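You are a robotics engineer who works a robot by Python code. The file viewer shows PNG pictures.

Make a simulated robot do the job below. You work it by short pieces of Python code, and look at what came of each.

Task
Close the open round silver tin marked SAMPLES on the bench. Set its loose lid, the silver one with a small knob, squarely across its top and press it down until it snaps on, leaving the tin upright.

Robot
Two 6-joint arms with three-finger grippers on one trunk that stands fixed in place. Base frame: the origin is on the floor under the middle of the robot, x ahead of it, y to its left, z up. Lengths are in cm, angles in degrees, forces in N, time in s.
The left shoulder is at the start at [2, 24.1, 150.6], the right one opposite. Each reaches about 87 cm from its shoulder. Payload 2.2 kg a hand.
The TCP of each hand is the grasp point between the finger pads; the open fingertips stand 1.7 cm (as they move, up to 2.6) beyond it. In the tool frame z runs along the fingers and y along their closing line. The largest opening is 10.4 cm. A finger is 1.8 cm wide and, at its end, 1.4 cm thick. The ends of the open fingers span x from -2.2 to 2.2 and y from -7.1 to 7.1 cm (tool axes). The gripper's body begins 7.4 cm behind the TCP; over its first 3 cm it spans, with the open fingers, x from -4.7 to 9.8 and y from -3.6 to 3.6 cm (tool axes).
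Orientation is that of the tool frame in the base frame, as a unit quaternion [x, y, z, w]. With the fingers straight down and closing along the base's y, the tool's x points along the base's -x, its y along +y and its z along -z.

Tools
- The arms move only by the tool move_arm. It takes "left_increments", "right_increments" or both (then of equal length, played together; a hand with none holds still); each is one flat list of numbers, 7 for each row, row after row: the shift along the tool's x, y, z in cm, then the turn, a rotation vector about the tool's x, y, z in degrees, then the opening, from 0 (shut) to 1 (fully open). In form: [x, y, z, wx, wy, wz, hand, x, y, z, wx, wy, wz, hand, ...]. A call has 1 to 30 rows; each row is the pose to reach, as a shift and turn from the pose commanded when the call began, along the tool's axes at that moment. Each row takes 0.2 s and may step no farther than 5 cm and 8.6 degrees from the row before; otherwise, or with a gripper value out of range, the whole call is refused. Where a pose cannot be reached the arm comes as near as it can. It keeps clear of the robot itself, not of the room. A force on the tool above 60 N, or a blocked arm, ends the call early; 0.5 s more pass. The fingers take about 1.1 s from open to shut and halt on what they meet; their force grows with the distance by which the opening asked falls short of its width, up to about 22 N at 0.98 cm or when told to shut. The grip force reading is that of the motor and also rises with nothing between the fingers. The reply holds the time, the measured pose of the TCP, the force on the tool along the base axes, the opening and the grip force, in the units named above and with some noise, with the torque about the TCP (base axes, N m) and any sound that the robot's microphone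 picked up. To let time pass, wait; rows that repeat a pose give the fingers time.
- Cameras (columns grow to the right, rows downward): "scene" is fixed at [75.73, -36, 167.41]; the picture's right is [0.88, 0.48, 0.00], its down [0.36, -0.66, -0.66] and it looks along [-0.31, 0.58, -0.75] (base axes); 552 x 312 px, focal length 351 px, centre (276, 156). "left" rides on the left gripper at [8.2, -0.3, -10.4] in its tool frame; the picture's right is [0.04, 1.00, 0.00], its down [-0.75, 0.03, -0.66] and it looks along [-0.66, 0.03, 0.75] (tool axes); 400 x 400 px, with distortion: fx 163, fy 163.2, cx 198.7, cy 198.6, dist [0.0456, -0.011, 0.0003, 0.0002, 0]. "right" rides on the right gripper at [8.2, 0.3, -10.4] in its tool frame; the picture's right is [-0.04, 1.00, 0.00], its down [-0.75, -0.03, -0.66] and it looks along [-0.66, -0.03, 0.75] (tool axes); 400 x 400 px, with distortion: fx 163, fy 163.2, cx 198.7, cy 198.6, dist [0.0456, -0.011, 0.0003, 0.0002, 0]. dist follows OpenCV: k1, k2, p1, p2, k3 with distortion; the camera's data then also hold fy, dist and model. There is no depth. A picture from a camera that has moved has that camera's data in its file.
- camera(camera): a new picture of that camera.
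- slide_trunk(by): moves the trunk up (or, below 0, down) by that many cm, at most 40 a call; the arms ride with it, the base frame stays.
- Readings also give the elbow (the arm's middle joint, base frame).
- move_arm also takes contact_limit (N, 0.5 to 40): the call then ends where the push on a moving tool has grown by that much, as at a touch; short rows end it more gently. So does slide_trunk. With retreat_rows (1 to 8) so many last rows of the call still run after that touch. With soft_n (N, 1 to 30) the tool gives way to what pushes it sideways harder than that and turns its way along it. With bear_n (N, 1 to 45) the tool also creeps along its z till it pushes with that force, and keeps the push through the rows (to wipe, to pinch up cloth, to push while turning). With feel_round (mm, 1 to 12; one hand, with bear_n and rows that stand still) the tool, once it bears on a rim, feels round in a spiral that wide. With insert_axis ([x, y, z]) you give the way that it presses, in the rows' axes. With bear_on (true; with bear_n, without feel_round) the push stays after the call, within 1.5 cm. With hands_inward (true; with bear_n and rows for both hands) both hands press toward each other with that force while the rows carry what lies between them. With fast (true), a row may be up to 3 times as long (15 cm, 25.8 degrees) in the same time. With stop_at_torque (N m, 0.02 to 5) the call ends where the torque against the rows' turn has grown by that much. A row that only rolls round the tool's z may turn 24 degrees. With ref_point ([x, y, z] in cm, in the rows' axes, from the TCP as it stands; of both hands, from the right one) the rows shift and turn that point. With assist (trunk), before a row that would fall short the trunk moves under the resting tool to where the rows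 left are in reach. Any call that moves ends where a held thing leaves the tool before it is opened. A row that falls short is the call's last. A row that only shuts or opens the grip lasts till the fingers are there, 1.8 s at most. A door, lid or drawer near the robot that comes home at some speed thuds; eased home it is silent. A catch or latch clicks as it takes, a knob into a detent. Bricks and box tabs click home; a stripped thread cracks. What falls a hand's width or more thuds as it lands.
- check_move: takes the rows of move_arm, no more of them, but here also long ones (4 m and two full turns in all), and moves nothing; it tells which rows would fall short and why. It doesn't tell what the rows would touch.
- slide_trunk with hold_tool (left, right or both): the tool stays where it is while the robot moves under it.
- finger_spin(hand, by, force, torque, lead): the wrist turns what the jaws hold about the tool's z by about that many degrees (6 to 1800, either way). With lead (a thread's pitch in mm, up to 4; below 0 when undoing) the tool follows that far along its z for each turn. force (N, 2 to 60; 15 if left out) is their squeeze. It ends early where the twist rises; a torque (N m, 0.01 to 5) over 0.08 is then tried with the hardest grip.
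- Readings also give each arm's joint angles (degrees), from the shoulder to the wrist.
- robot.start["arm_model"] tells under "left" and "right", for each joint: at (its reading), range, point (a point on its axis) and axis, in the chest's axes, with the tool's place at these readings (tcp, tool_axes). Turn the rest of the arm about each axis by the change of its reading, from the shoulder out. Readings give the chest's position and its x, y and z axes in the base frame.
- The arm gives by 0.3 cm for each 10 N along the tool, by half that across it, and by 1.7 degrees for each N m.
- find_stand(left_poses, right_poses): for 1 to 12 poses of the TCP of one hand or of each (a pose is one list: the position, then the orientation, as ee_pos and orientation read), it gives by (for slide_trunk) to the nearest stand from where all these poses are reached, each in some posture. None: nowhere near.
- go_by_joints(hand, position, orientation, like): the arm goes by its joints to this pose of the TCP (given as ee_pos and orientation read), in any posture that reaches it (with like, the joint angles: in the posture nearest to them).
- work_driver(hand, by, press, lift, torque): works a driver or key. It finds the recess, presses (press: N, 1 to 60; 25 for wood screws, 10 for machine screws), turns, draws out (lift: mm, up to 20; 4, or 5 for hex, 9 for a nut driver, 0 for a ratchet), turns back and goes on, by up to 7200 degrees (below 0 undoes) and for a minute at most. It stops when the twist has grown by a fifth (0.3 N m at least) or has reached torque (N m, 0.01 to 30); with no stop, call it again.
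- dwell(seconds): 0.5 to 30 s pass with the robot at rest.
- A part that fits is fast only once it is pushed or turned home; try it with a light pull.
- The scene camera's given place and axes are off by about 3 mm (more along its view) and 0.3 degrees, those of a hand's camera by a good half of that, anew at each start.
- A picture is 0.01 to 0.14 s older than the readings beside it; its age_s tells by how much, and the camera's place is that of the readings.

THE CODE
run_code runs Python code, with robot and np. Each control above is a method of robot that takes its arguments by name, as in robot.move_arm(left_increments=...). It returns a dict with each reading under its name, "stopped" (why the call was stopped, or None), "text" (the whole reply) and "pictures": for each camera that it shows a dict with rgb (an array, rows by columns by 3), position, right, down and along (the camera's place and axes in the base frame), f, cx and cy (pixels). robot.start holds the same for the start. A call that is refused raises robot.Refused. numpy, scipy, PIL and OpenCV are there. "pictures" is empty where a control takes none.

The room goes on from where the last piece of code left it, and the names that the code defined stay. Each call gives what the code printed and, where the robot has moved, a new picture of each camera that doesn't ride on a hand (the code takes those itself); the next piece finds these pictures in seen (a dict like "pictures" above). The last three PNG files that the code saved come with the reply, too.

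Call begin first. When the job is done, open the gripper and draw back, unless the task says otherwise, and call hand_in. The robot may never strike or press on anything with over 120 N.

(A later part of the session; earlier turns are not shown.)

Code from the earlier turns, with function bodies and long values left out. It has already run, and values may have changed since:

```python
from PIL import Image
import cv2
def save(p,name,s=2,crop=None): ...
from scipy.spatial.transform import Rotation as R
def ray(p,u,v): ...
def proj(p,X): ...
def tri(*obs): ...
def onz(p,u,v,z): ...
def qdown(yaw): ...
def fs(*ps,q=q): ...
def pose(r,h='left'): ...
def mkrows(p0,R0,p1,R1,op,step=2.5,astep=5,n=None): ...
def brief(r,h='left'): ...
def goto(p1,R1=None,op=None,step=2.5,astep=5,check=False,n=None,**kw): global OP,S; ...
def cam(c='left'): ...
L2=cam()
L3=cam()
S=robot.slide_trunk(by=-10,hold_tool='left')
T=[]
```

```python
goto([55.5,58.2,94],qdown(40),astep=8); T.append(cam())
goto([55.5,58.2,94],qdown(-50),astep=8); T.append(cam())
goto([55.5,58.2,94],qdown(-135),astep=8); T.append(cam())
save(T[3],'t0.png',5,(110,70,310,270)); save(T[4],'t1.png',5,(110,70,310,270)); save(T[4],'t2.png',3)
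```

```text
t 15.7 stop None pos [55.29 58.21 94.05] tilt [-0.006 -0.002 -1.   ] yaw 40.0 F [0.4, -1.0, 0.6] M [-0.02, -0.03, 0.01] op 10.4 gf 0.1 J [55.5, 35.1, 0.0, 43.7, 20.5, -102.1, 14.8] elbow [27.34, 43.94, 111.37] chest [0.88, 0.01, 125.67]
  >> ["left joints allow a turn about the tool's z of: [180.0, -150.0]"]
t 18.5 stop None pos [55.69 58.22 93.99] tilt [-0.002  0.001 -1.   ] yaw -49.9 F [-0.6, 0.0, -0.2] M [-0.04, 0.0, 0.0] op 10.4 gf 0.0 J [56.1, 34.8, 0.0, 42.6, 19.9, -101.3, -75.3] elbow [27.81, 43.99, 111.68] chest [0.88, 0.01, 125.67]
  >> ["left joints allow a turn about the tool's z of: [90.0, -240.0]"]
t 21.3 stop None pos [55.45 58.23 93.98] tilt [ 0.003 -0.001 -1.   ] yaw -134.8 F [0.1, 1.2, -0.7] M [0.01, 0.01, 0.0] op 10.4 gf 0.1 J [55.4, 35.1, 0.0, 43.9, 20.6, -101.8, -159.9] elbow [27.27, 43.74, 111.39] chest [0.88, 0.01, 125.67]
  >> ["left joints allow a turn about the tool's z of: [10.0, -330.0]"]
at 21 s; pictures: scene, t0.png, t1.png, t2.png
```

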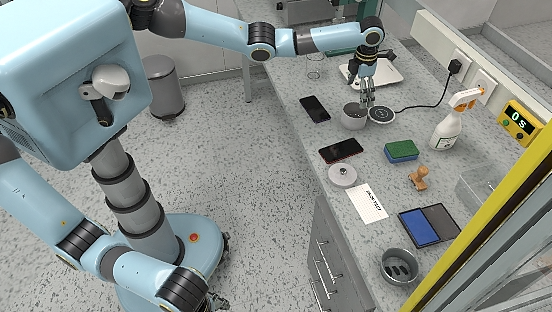

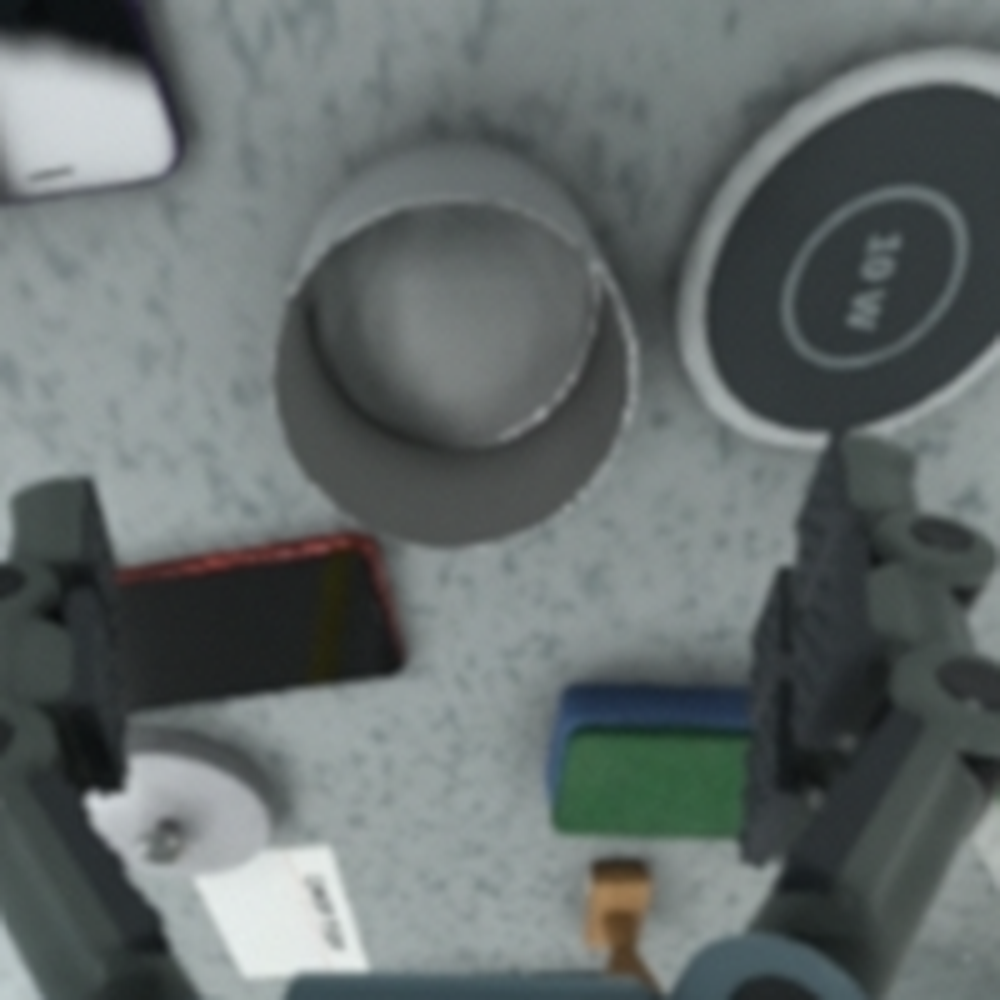

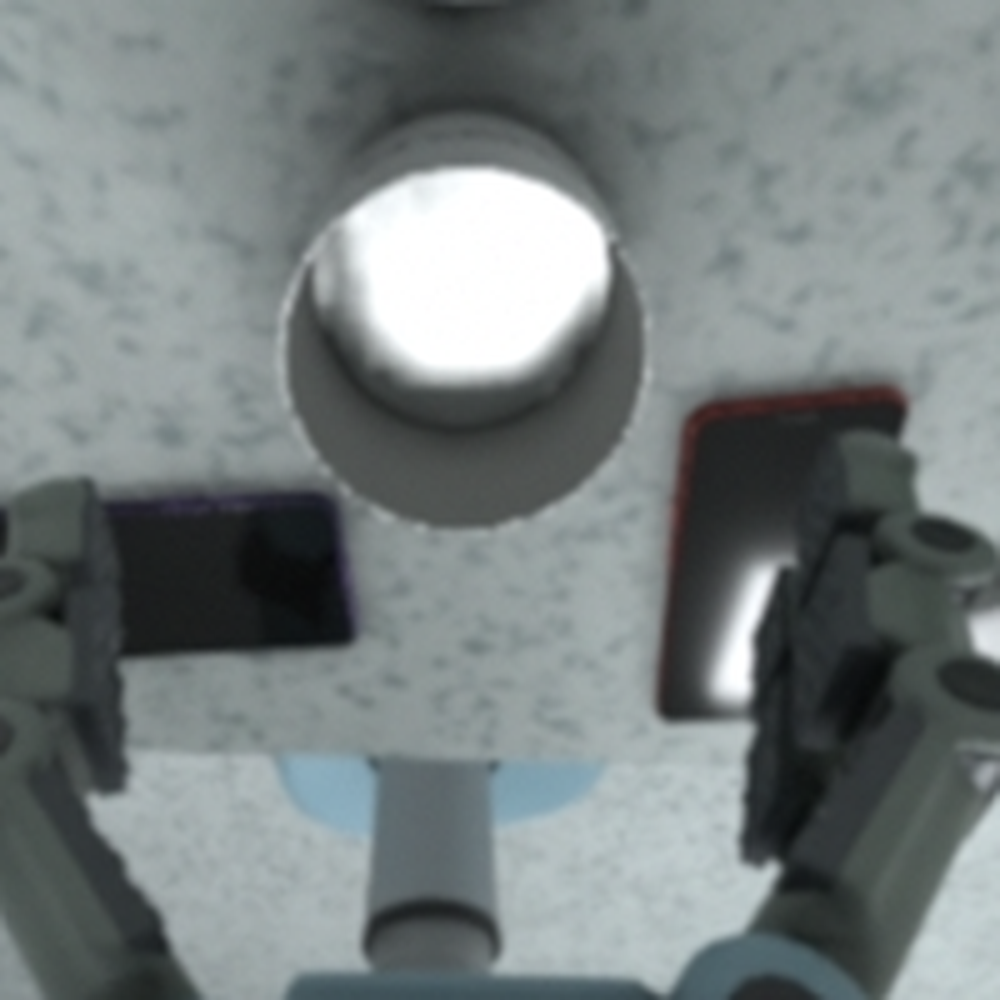

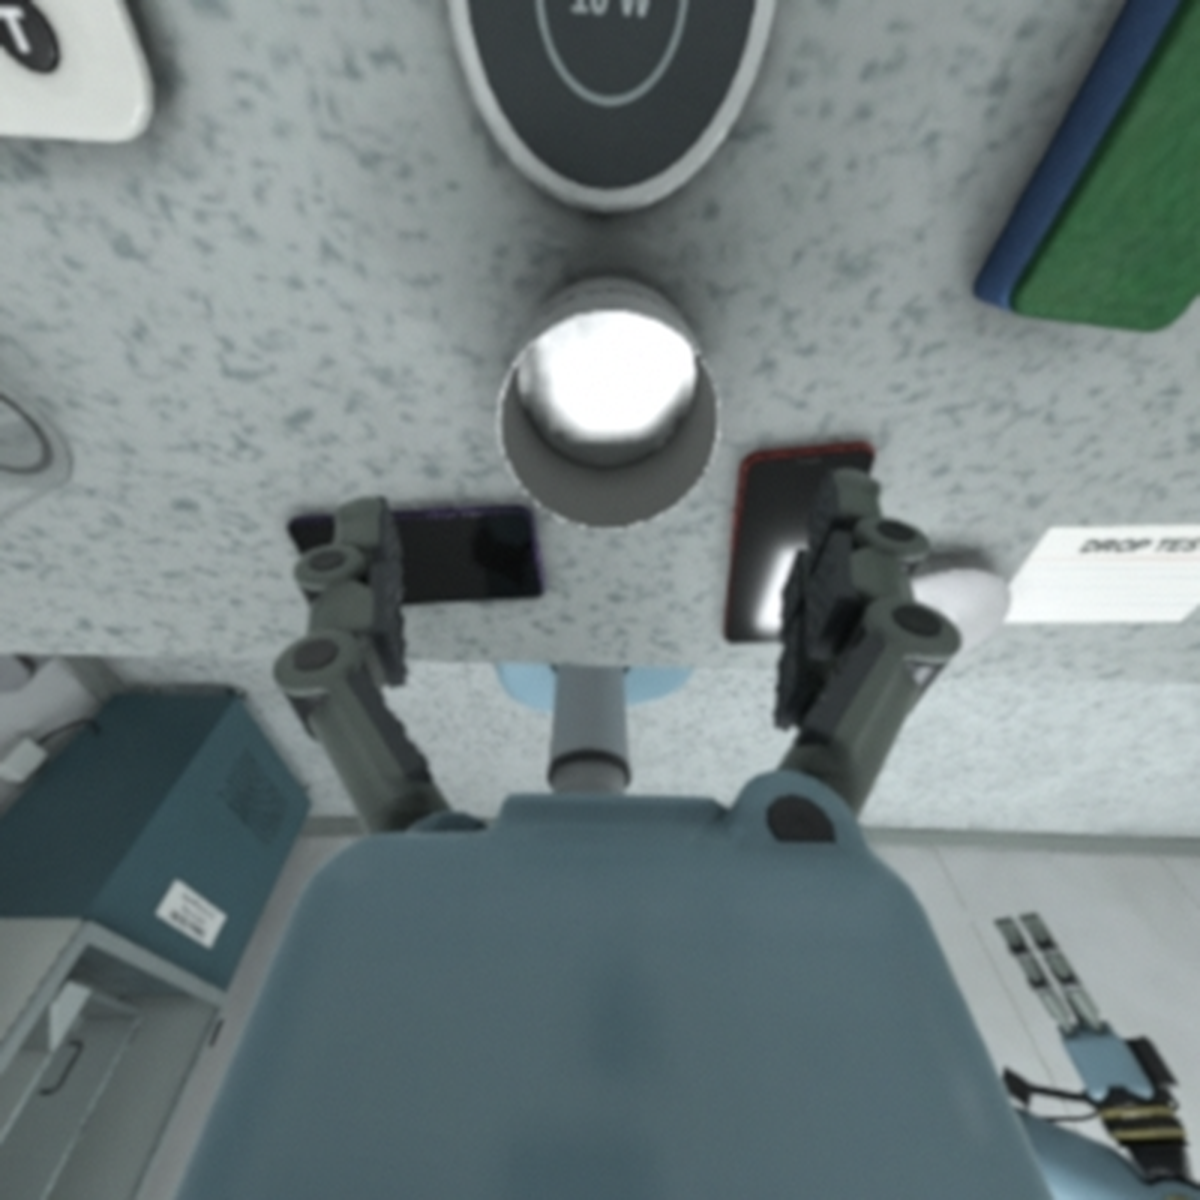

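```python
u=np.array([np.cos(np.radians(42)),np.sin(np.radians(42)),0])
ax=np.cross([0,0,-1],u)
Rt=R.from_rotvec(ax*np.radians(40))*qdown(-135)
W=np.array([55.8,58.5,107.5]); pt=W+21.2*Rt.apply([0,0,1]); print(pt,Rt.apply([0,0,1]))
c=goto(pt,Rt,check=True)
if 'every row is in reach' in c['text']:
    goto(pt,Rt,step=1.5,astep=4); V=cam(); save(V,'t2.png',3)
    uv=proj(V,[55.5,58.2,83])[0].astype(int); print(uv)
    im=Image.fromarray(V['rgb']).crop((uv[0]-50,uv[1]-50,uv[0]+50,uv[1]+50)).resize((800,800),Image.BICUBIC).rotate(180); 
    from PIL import ImageOps
    ImageOps.autocontrast(im,cutoff=5).save('t1.png')
```

```text
[65.92690686 67.6183079  91.25985781] [ 0.47768429  0.43010886 -0.76604444]
every row is in reach
t 23.8 stop None pos [66.17 67.5  91.36] tilt [ 0.48   0.424 -0.768] yaw -134.1 F [0.3, -0.7, 0.4] M [0.01, 0.02, 0.01] op 10.4 gf 0.0 J [58.4, 32.4, 0.0, 26.0, 6.4, -48.1, -159.5] elbow [28.9, 42.32, 112.25] chest [0.89, 0.0, 125.67]
  >> ["left joints allow a turn about the tool's z of: [10.0, -330.0]"]
[185 299]
at 24 s; pictures: scene, t2.png, t1.png
```

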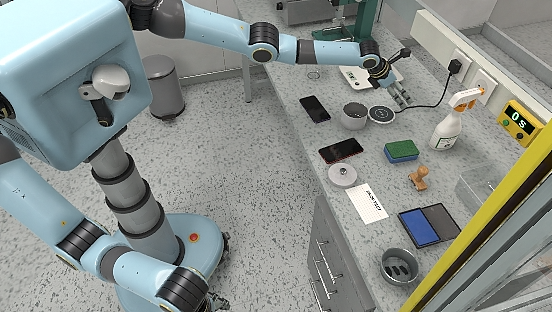

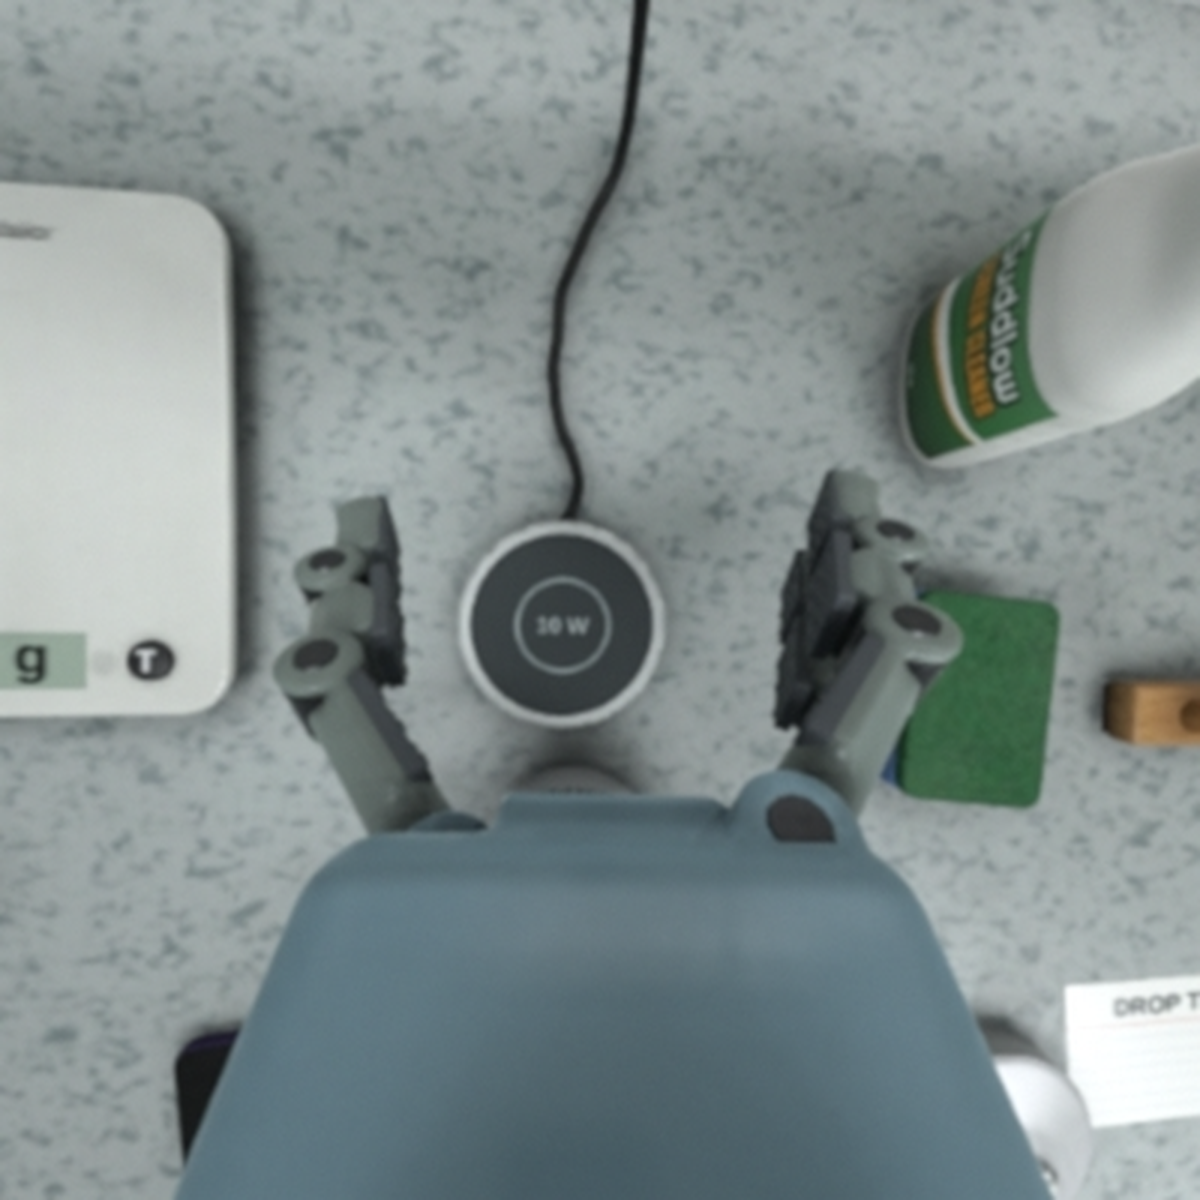

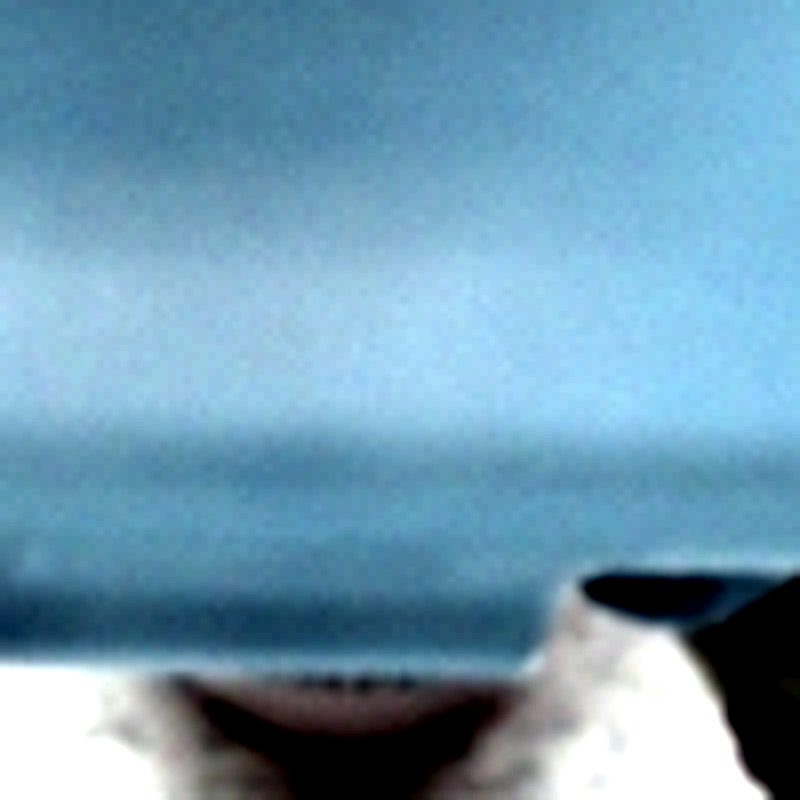

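```python
Rt=R.from_rotvec(ax*np.radians(27))*qdown(-135)
W=np.array([56.0,58.7,108]); pt=W+21.2*Rt.apply([0,0,1]); print(pt,Rt.apply([0,0,1]))
c=goto(pt,Rt,check=True)
if 'every row is in reach' in c['text']:
    goto(pt,Rt,step=1.0,astep=3); V=cam(); save(V,'t2.png',3)
    ims=np.mean([cam()['rgb'].astype(float) for i in range(6)],0)
    uv=proj(V,[58.4,61,83])[0].astype(int); print(uv)
    im=Image.fromarray(ims.astype(np.uint8)).crop((uv[0]-35,uv[1]-18,uv[0]+35,uv[1]+18)).resize((840,700),Image.BICUBIC).rotate(180); 
    ImageOps.autocontrast(im.convert('L'),cutoff=3).save('t1.png')
```

```text
[63.15247064 65.14011349 89.11066169] [ 0.33738069  0.30377894 -0.89100652]
every row is in reach
t 25.3 stop None pos [62.93 65.19 88.83] tilt [ 0.337  0.311 -0.889] yaw -135.1 F [-0.1, -0.2, 0.2] M [-0.02, -0.01, 0.0] op 10.4 gf 0.0 J [58.3, 32.6, 0.0, 26.4, 10.3, -60.8, -162.1] elbow [28.53, 42.64, 112.26] chest [0.89, 0.01, 125.67]
  >> ["left joints allow a turn about the tool's z of: [10.0, -330.0]"]
[192 229]
at 25 s; pictures: scene, t2.png, t1.png
```

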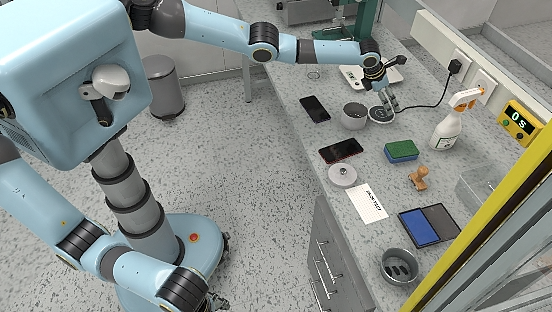

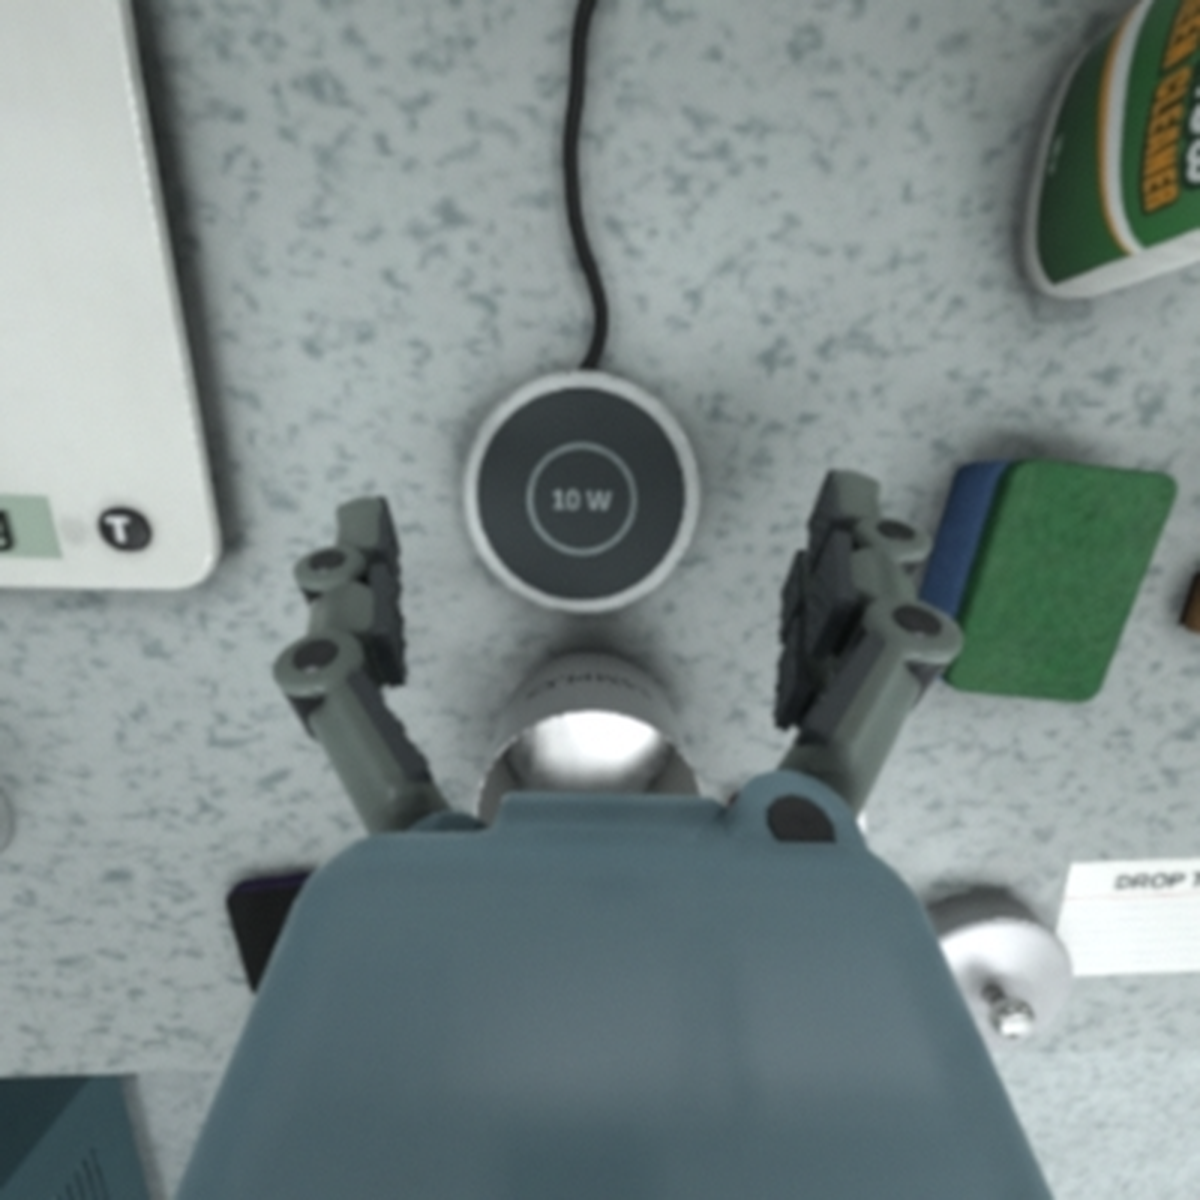

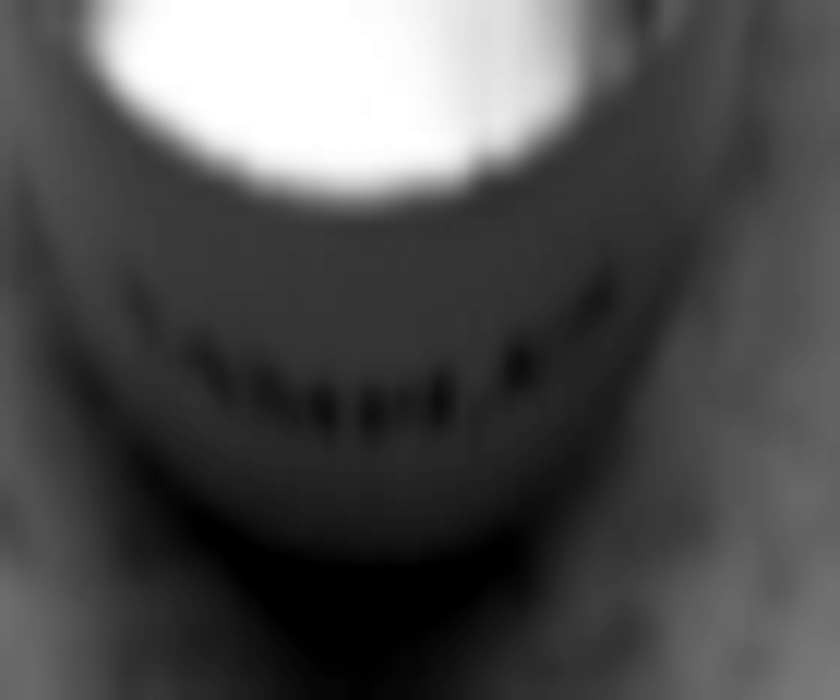

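```python
goto([55.5,58.2,94.5],qdown(-135),step=1.5,astep=4)
goto([55.5,58.2,94.5],qdown(40),astep=8)
from scipy.ndimage import map_coordinates, gaussian_filter
from scipy.optimize import least_squares
def circ(c,r,th): return np.stack([c[0]+r*np.cos(th),c[1]+r*np.sin(th),np.full_like(th,c[2])],1)
def edges(p,c,r,sign=1,w=0.6,n=72,minG=3):
    g=gaussian_filter(p['rgb'].astype(float).mean(2),0.6)
    pts=[]
    for t in np.linspace(0,2*np.pi,n,endpoint=False):
        rr=np.linspace(r-w,r+w,61)
        X=np.stack([c[0]+rr*np.cos(t),c[1]+rr*np.sin(t),np.full_like(rr,c[2])],1)
        uv=proj(p,X); v=map_coordinates(g,[uv[:,1],uv[:,0]],order=3,mode='nearest')
        ds=np.linalg.norm(np.gradient(uv,axis=0),axis=1)
        gr=np.gradient(v)/ds
        gr=np.abs(gr) if sign==0 else gr*sign
        i=np.argmax(gr)
        if 2<i<58 and gr[i]>minG: pts.append(uv[i])
    return np.array(pts)
def back(p,uv,z):
    return np.array([onz(p,a,b,z) for a,b in uv])
def fitc(X):
    f=lambda q: np.hypot(X[:,0]-q[0],X[:,1]-q[1])-q[2]
    s=least_squares(f,[X[:,0].mean(),X[:,1].mean(),4],loss='soft_l1',f_scale=0.03); return s.x,np.median(np.abs(s.fun))
views=T+[L2,L3]
seeds=[(198,146.5),(199,136.5),(198,146),(201,144.5),(203,139.5),(210.5,181.5),(212,204)]
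for z in (85.5,86):
  for p,sd in zip(views,seeds):
    c=onz(p,*sd,z); r=4.2
    for w in (0.8,0.4):
        e=edges(p,c,r,w=w); q,res=fitc(back(p,e,z)); c=np.array([q[0],q[1],z]); r=q[2]
    print(z,q.round(2),round(res,3),len(e))
    p['e']=e
```

```text
t 27.3 stop None pos [55.47 58.15 94.59] tilt [ 0.004 -0.005 -1.   ] yaw -134.5 F [-0.3, -0.2, 0.3] M [-0.02, -0.02, 0.02] op 10.4 gf 0.1 J [55.7, 35.4, 0.0, 44.4, 20.9, -102.5, -159.6] elbow [27.2, 44.17, 111.6] chest [0.89, 0.0, 125.67]
  >> ["left joints allow a turn about the tool's z of: [10.0, -330.0]"]
t 32.2 stop None pos [55.79 58.25 94.65] tilt [-0.002 -0.001 -1.   ] yaw 39.8 F [0.0, -1.0, -0.5] M [0.0, 0.05, 0.01] op 10.4 gf 0.1 J [56.7, 35.0, 0.0, 42.9, 19.8, -102.2, 14.3] elbow [27.72, 43.75, 111.77] chest [0.88, 0.02, 125.68]
  >> ["left joints allow a turn about the tool's z of: [180.0, -150.0]"]
85.5 [55.74 57.94  4.2 ] 0.03 72
85.5 [55.85 57.79  4.23] 0.023 72
85.5 [55.79 58.03  4.21] 0.026 72
85.5 [55.87 57.95  4.23] 0.015 70
85.5 [56.22 58.14  4.5 ] 0.12 50
85.5 [55.73 58.    4.14] 0.031 72
85.5 [55.85 57.96  4.15] 0.05 72
86 [55.57 57.79  4.09] 0.033 72
86 [55.98 57.64  4.12] 0.022 72
86 [55.62 57.89  4.1 ] 0.019 72
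86 [55.71 58.11  4.12] 0.015 70
86 [56.35 58.33  4.41] 0.112 49
86 [55.49 57.73  4.06] 0.031 72
86 [55.53 57.6   4.03] 0.052 72
at 32 s; pictures: scene
```

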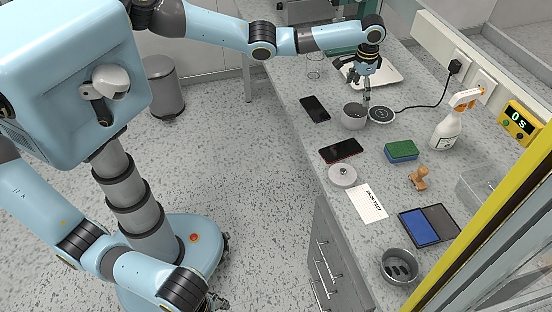

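```python
T.append(cam())
goto([61,45,93],qdown(20))
goto([61.5,33.2,90],qdown(0))
LD=[cam()]
goto([61.5,33.2,90],qdown(90),astep=8); LD.append(cam())
save(LD[0],'t0.png',5,(110,70,310,270)); save(LD[1],'t1.png',5,(110,70,310,270))
```

```text
t 33.9 stop None pos [60.69 45.03 92.88] tilt [-0.005  0.003 -1.   ] yaw 20.0 F [0.4, 0.6, -0.6] M [0.0, -0.02, 0.0] op 10.4 gf 0.0 J [55.7, 21.3, 0.0, 48.8, 12.6, -104.3, 5.7] elbow [30.29, 36.41, 109.4] chest [0.88, 0.03, 125.68]
  >> ["left joints allow a turn about the tool's z of: [170.0, -160.0]"]
t 35.3 stop None pos [61.72 33.16 90.15] tilt [ 0.006  0.002 -1.   ] yaw 0.1 F [0.0, 0.0, 0.0] M [0.0, 0.01, 0.02] op 10.4 gf 0.0 J [50.8, 9.5, 0.0, 56.5, 6.4, -105.3, -5.3] elbow [30.37, 29.58, 105.65] chest [0.88, 0.01, 125.67]
  >> ["left joints allow a turn about the tool's z of: [160.0, -170.0]"]
t 38.0 stop None pos [61.56 33.25 89.92] tilt [ 0.  0. -1.] yaw 89.8 F [-0.9, -0.2, 0.3] M [0.03, -0.02, -0.01] op 10.4 gf 0.0 J [50.6, 9.6, 0.0, 56.5, 6.6, -105.4, 84.4] elbow [30.28, 29.83, 105.75] chest [0.9, 0.0, 125.67]
  >> ["left joints allow a turn about the tool's z of: [250.0, -80.0]"]
at 38 s; pictures: scene, t0.png, t1.png
```

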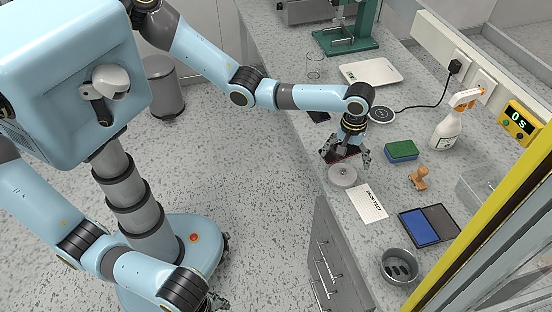

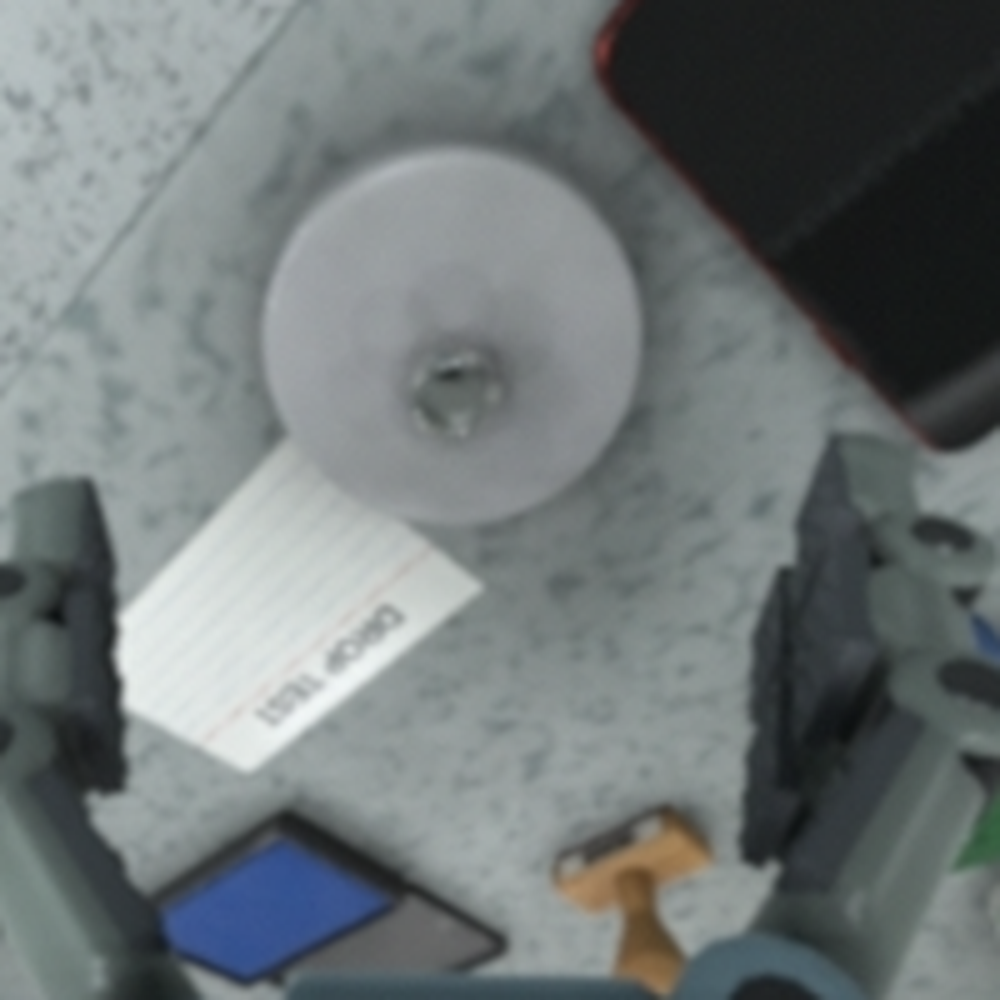

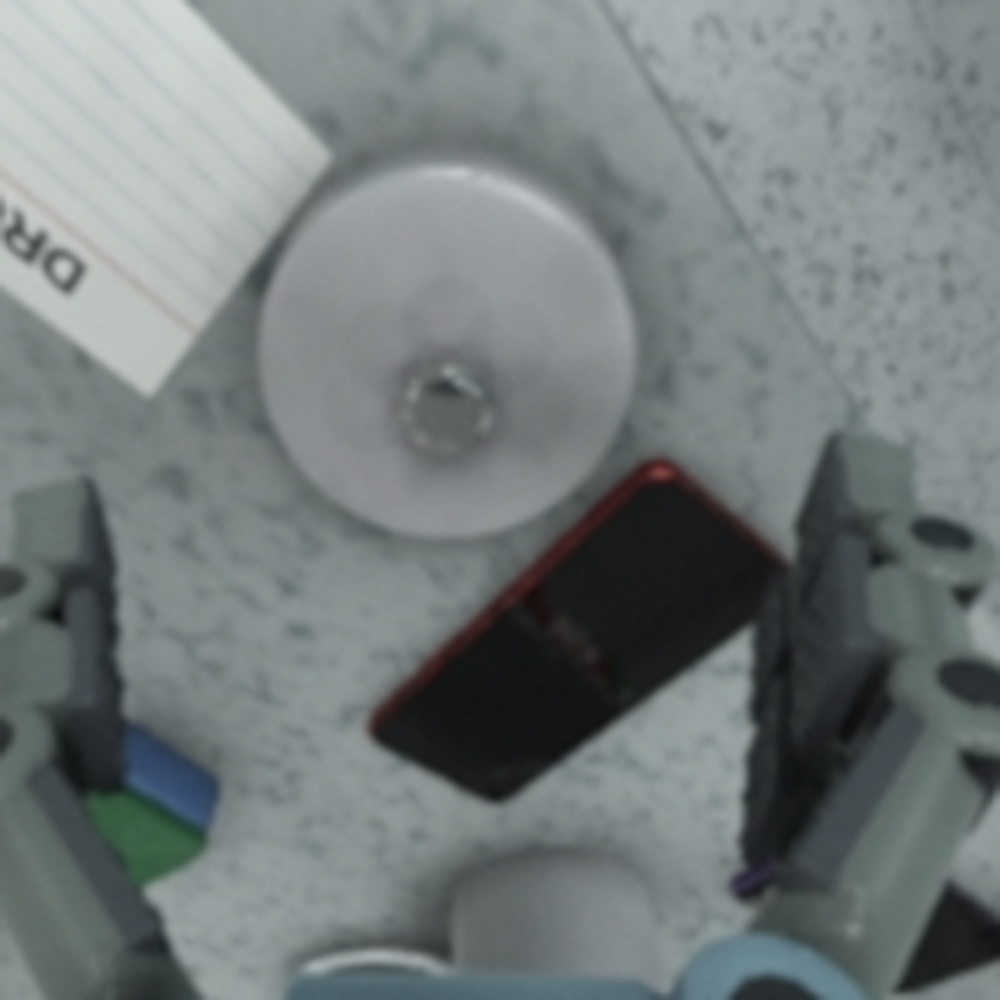

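```python
goto([61.5,33.2,90],qdown(0),astep=8)
goto([61.5,33.2,90],qdown(-90),astep=8); LD.append(cam())
goto([61.5,33.2,90],qdown(30),astep=8); LD.append(cam())
u=np.array([np.cos(np.radians(30)),np.sin(np.radians(30)),0]); ax=np.cross([0,0,-1],u)
Rt=R.from_rotvec(ax*np.radians(35))*qdown(30)
c=goto([60,32.3,88],Rt,check=True)
if 'every row is in reach' in c['text']:
    goto([60,32.3,88],Rt,step=1.5,astep=4); V2=cam(); save(V2,'t2.png',3)
    uv=proj(V2,[61.5,33.2,82])[0].astype(int); print(uv)
    V2['rgb']=np.mean([cam()['rgb'].astype(float) for i in range(4)],0).astype(np.uint8)
    save(V2,'t1.png',8,(uv[0]-64,uv[1]-50,uv[0]+64,uv[1]+50))
```

```text
t 40.9 stop None pos [61.41 33.06 89.87] tilt [-0.004 -0.006 -1.   ] yaw 0.1 F [0.1, -0.2, 0.4] M [0.03, 0.0, 0.01] op 10.4 gf 0.1 J [50.5, 9.7, 0.0, 56.8, 6.9, -105.8, -5.3] elbow [30.15, 29.99, 105.46] chest [0.89, -0.01, 125.67]
  >> ["left joints allow a turn about the tool's z of: [160.0, -170.0]"]
t 43.9 stop None pos [61.45 33.2  90.1 ] tilt [ 0.008  0.003 -1.   ] yaw -90.2 F [0.4, -0.3, 0.2] M [0.01, -0.02, -0.01] op 10.4 gf 0.0 J [50.1, 9.7, 0.0, 57.7, 6.7, -105.7, -95.5] elbow [30.16, 29.85, 105.37] chest [0.89, 0.0, 125.67]
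  >> ["left joints allow a turn about the tool's z of: [70.0, -260.0]"]
t 47.6 stop None pos [61.5  33.26 89.96] tilt [-0.004 -0.001 -1.   ] yaw 30.1 F [-0.5, 0.4, 0.2] M [-0.02, -0.04, -0.03] op 10.4 gf 0.1 J [50.8, 9.7, 0.0, 56.2, 6.6, -105.6, 24.5] elbow [30.65, 29.85, 105.64] chest [0.89, 0.0, 125.67]
  >> ["left joints allow a turn about the tool's z of: [190.0, -140.0]"]
every row is in reach
t 50.0 stop None pos [59.92 32.44 88.03] tilt [ 0.496  0.287 -0.819] yaw 29.9 F [-0.1, 1.0, 0.6] M [-0.01, -0.02, 0.01] op 10.4 gf 0.1 J [25.1, 3.3, 0.0, 90.6, -13.6, -82.8, 27.4] elbow [19.06, 26.06, 95.35] chest [0.88, 0.0, 125.68]
  >> ["left joints allow a turn about the tool's z of: [200.0, -140.0]"]
[199 138]
at 50 s; pictures: scene, t2.png, t1.png
```

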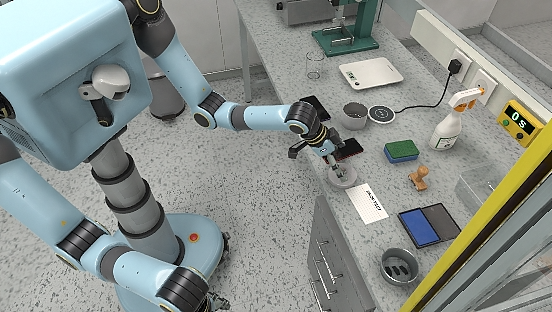

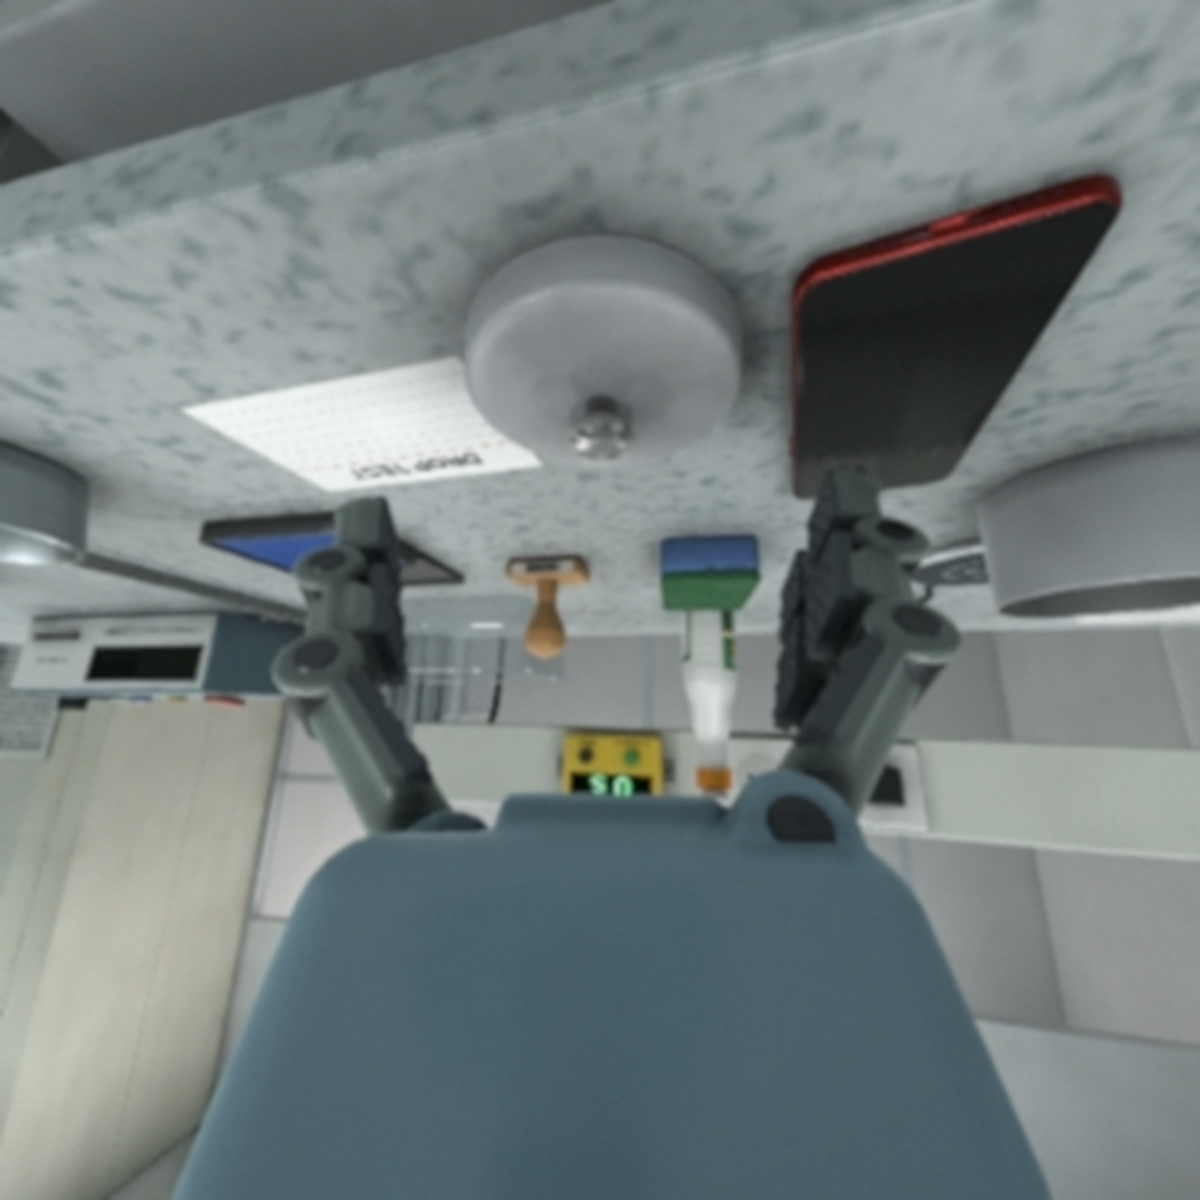

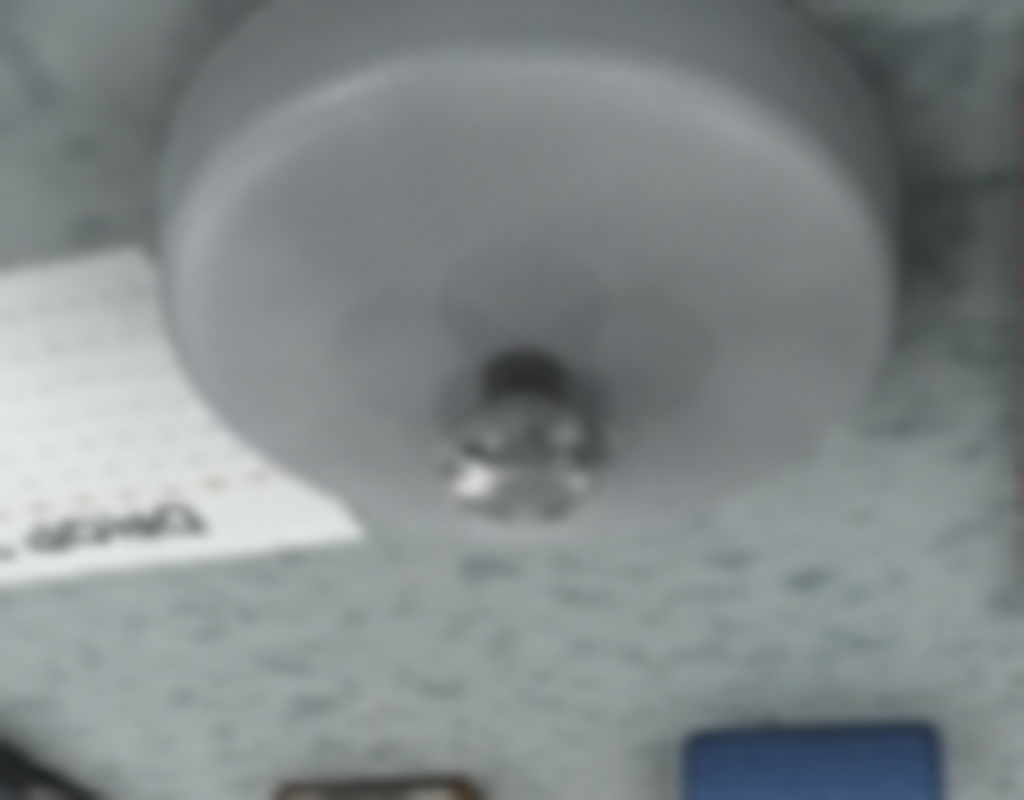

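```python
Lv=LD+[V2]
def chroma(p):
    a=p['rgb'].astype(float); 
    return a
# paper corner for bench height
print('paper',tri((LD[0],110+484/5-.5,70+584/5-.5),(LD[1],110+150/5-.5,70+399/5-.5),(V2,135+366/8-.5,88+539/8-.5)))
print('knob',tri((LD[0],110+455/5-.5,70+392/5-.5),(LD[1],110+448/5-.5,70+410/5-.5),(V2,135+524/8-.5,88+458/8-.5)))
for z in (81.2,81.5,81.8):
    for p in LD:
        c=np.array([61.5,33.2,z]); r=4.45
        for w in (0.7,0.35):
            e=edges(p,c,r,sign=-1,w=w,minG=2.5); q,res=fitc(back(p,e,z)); c=np.array([q[0],q[1],z]); r=q[2]
        print(z,q.round(2),round(res,3),len(e))
def overlay(p,circles,name,ctr,half=(64,50),s=8):
    uv=proj(p,ctr)[0].astype(int); x0,y0=uv[0]-half[0],uv[1]-half[1]
    im=np.array(Image.fromarray(p['rgb']).crop((x0,y0,x0+2*half[0],y0+2*half[1])).resize((2*half[0]*s,2*half[1]*s),Image.BICUBIC))
    for c,r,col in circles:
        for a,b in proj(p,circ(c,r,np.linspace(0,2*np.pi,60))):
            cv2.circle(im,(int((a-x0+.5)*s),int((b-y0+.5)*s)),1,col,-1)
    Image.fromarray(im).save(name)
cs=[([61.5,33.2,80],4.45,(255,0,0)),([61.5,33.2,81.5],4.45,(0,255,0)),([61.5,33.2,83],0.9,(0,0,255)),([61.5,33.2,81.5],0.5,(255,255,0))]
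overlay(V2,cs,'t1.png',[61.5,33.2,81])
```

```text
paper (array([69.15245077, 34.63844218, 79.74039929]), [0.16, 0.09, 0.08])
knob (array([61.42985977, 33.2767866 , 82.64956752]), [0.05, 0.01, 0.05])
81.2 [61.41 33.25  4.46] 0.011 62
81.2 [61.46 33.21  4.51] 0.021 72
81.2 [61.55 33.21  4.48] 0.014 64
81.2 [61.38 33.21  4.48] 0.011 64
81.5 [61.29 33.25  4.39] 0.01 62
81.5 [61.47 33.08  4.44] 0.017 72
81.5 [61.54 33.33  4.41] 0.013 64
81.5 [61.28 33.14  4.41] 0.011 64
81.8 [61.16 33.24  4.32] 0.011 62
81.8 [61.47 32.96  4.37] 0.015 72
81.8 [61.53 33.46  4.34] 0.013 64
81.8 [61.17 33.07  4.34] 0.013 64
at 50 s; pictures: t1.png
```

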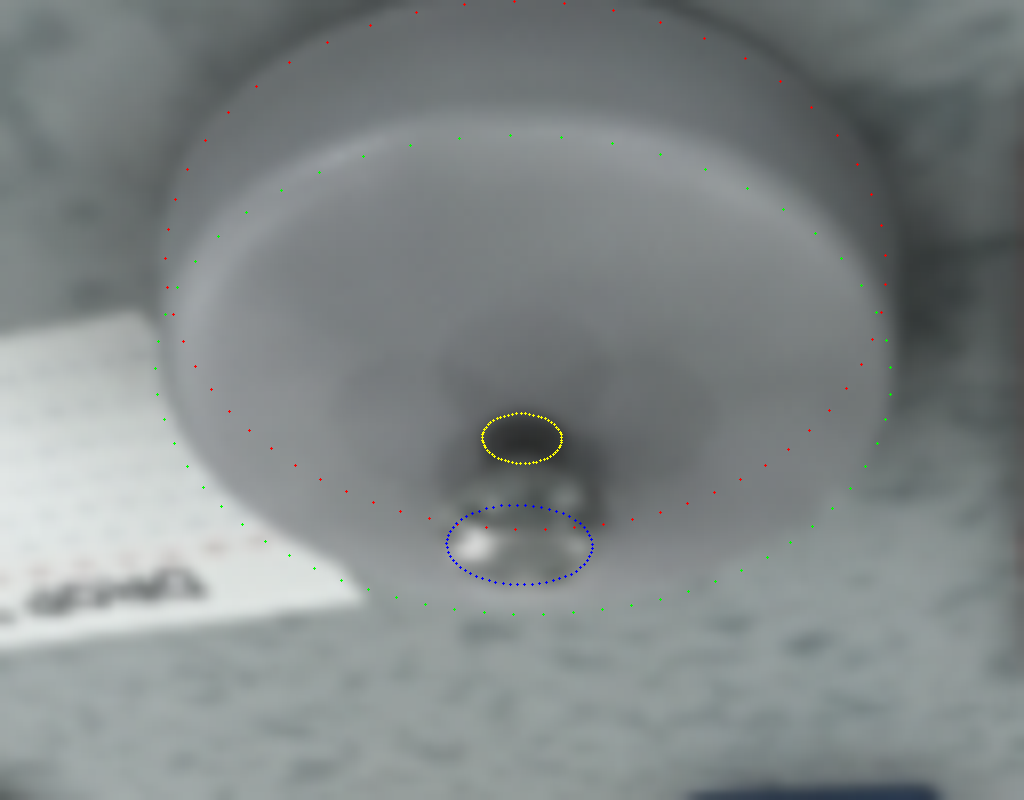

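```python
LC=np.array([61.46,33.22])
goto([*LC,89.5],qdown(30),step=1.5,astep=4)
goto([*LC,88],qdown(30),op=0.3,n=6)
A=cam(); save(A,'t1.png',5,(110,90,310,290))
```

```text
t 52.3 stop None pos [61.54 33.14 89.36] tilt [ 0.003 -0.003 -1.   ] yaw 30.1 F [0.2, -1.0, -0.1] M [-0.02, 0.0, -0.01] op 10.4 gf 0.1 J [50.5, 9.6, 0.0, 55.9, 6.7, -104.6, 24.6] elbow [30.51, 29.67, 105.48] chest [0.88, 0.01, 125.67]
  >> ["left joints allow a turn about the tool's z of: [190.0, -140.0]"]
t 54.1 stop None pos [61.57 33.17 88.  ] tilt [-0.004 -0.001 -1.   ] yaw 30.0 F [0.3, 0.7, 0.2] M [0.0, 0.0, 0.01] op 3.14 gf 0.1 J [50.0, 9.5, 0.0, 54.1, 6.6, -102.7, 24.4] elbow [30.16, 29.76, 105.38] chest [0.89, 0.0, 125.67]
  >> ["left joints allow a turn about the tool's z of: [190.0, -140.0]"]
at 54 s; pictures: scene, t1.png
```

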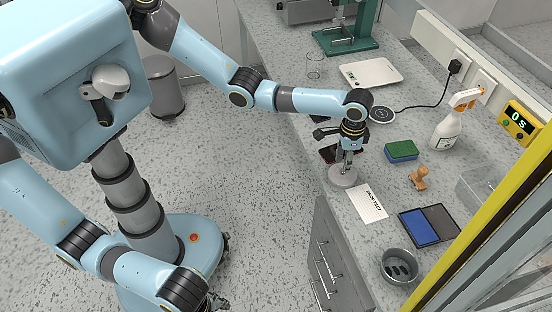

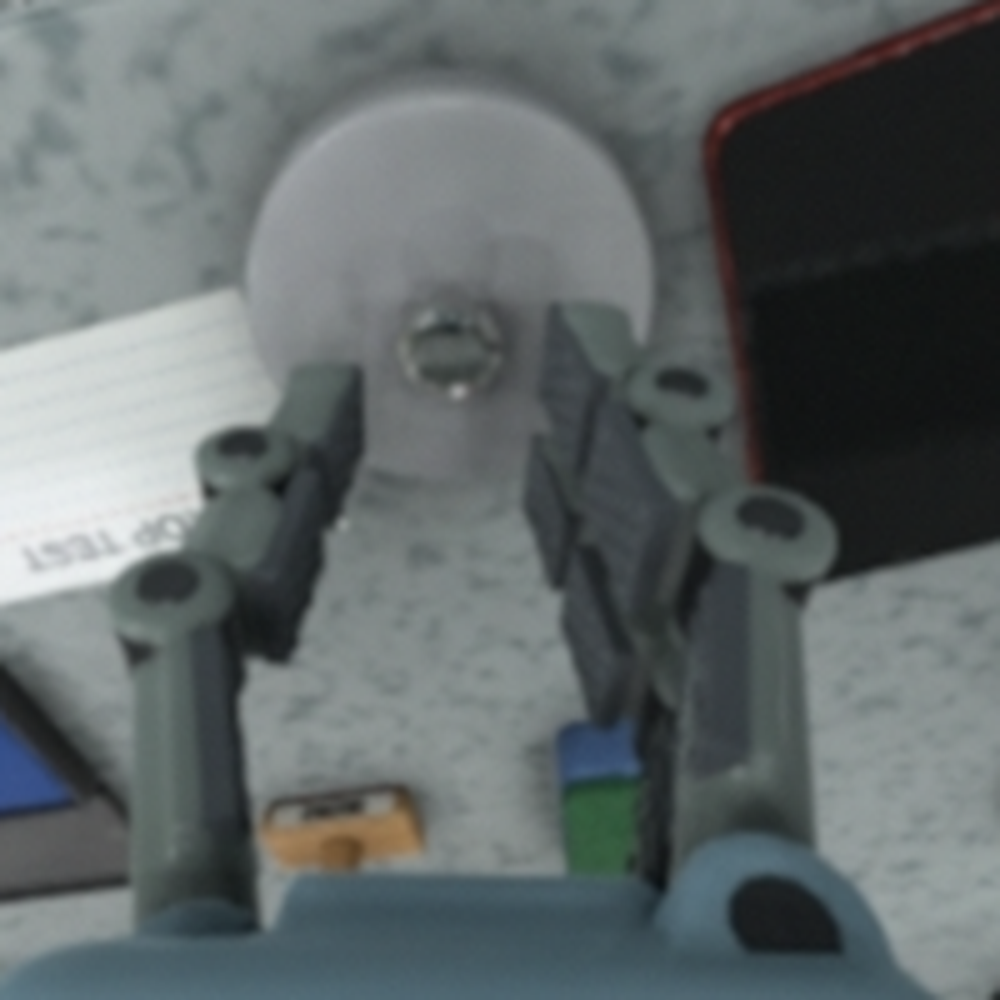

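```python
r=robot.camera(camera='left'); print(r.keys())
for i in range(4):
    r=robot.dwell(seconds=0.5); print(r['left_ee_pos'],r['left_orientation'],r['left_contact_force'])
S=r
goto([*LC,85.3],qdown(30),step=0.7,contact_limit=3)
A=cam(); save(A,'t1.png',5,(110,90,310,290))
```

```text
dict_keys(['stopped', 'text', 'taken', 'pictures'])
[61.58, 33.18, 88.01] [-0.259, 0.966, 0.0, -0.002] [-0.6, -0.8, -0.9]
[61.57, 33.18, 88.01] [-0.259, 0.966, 0.0, -0.002] [0.1, -0.9, 0.4]
[61.57, 33.18, 88.01] [-0.259, 0.966, 0.0, -0.002] [-0.2, 0.5, 0.1]
[61.57, 33.18, 88.01] [-0.259, 0.966, 0.0, -0.002] [0.4, -0.4, -0.6]
t 57.7 stop None pos [61.21 33.08 85.31] tilt [ 0.004 -0.001 -1.   ] yaw 30.0 F [0.5, 0.7, -0.2] M [0.01, -0.01, -0.02] op 3.14 gf 0.0 J [48.6, 9.2, 0.0, 52.1, 6.3, -98.8, 24.3] elbow [29.14, 29.51, 104.61] chest [0.88, 0.0, 125.67]
  >> ["left joints allow a turn about the tool's z of: [190.0, -140.0]"]
at 58 s; pictures: scene, t1.png
```

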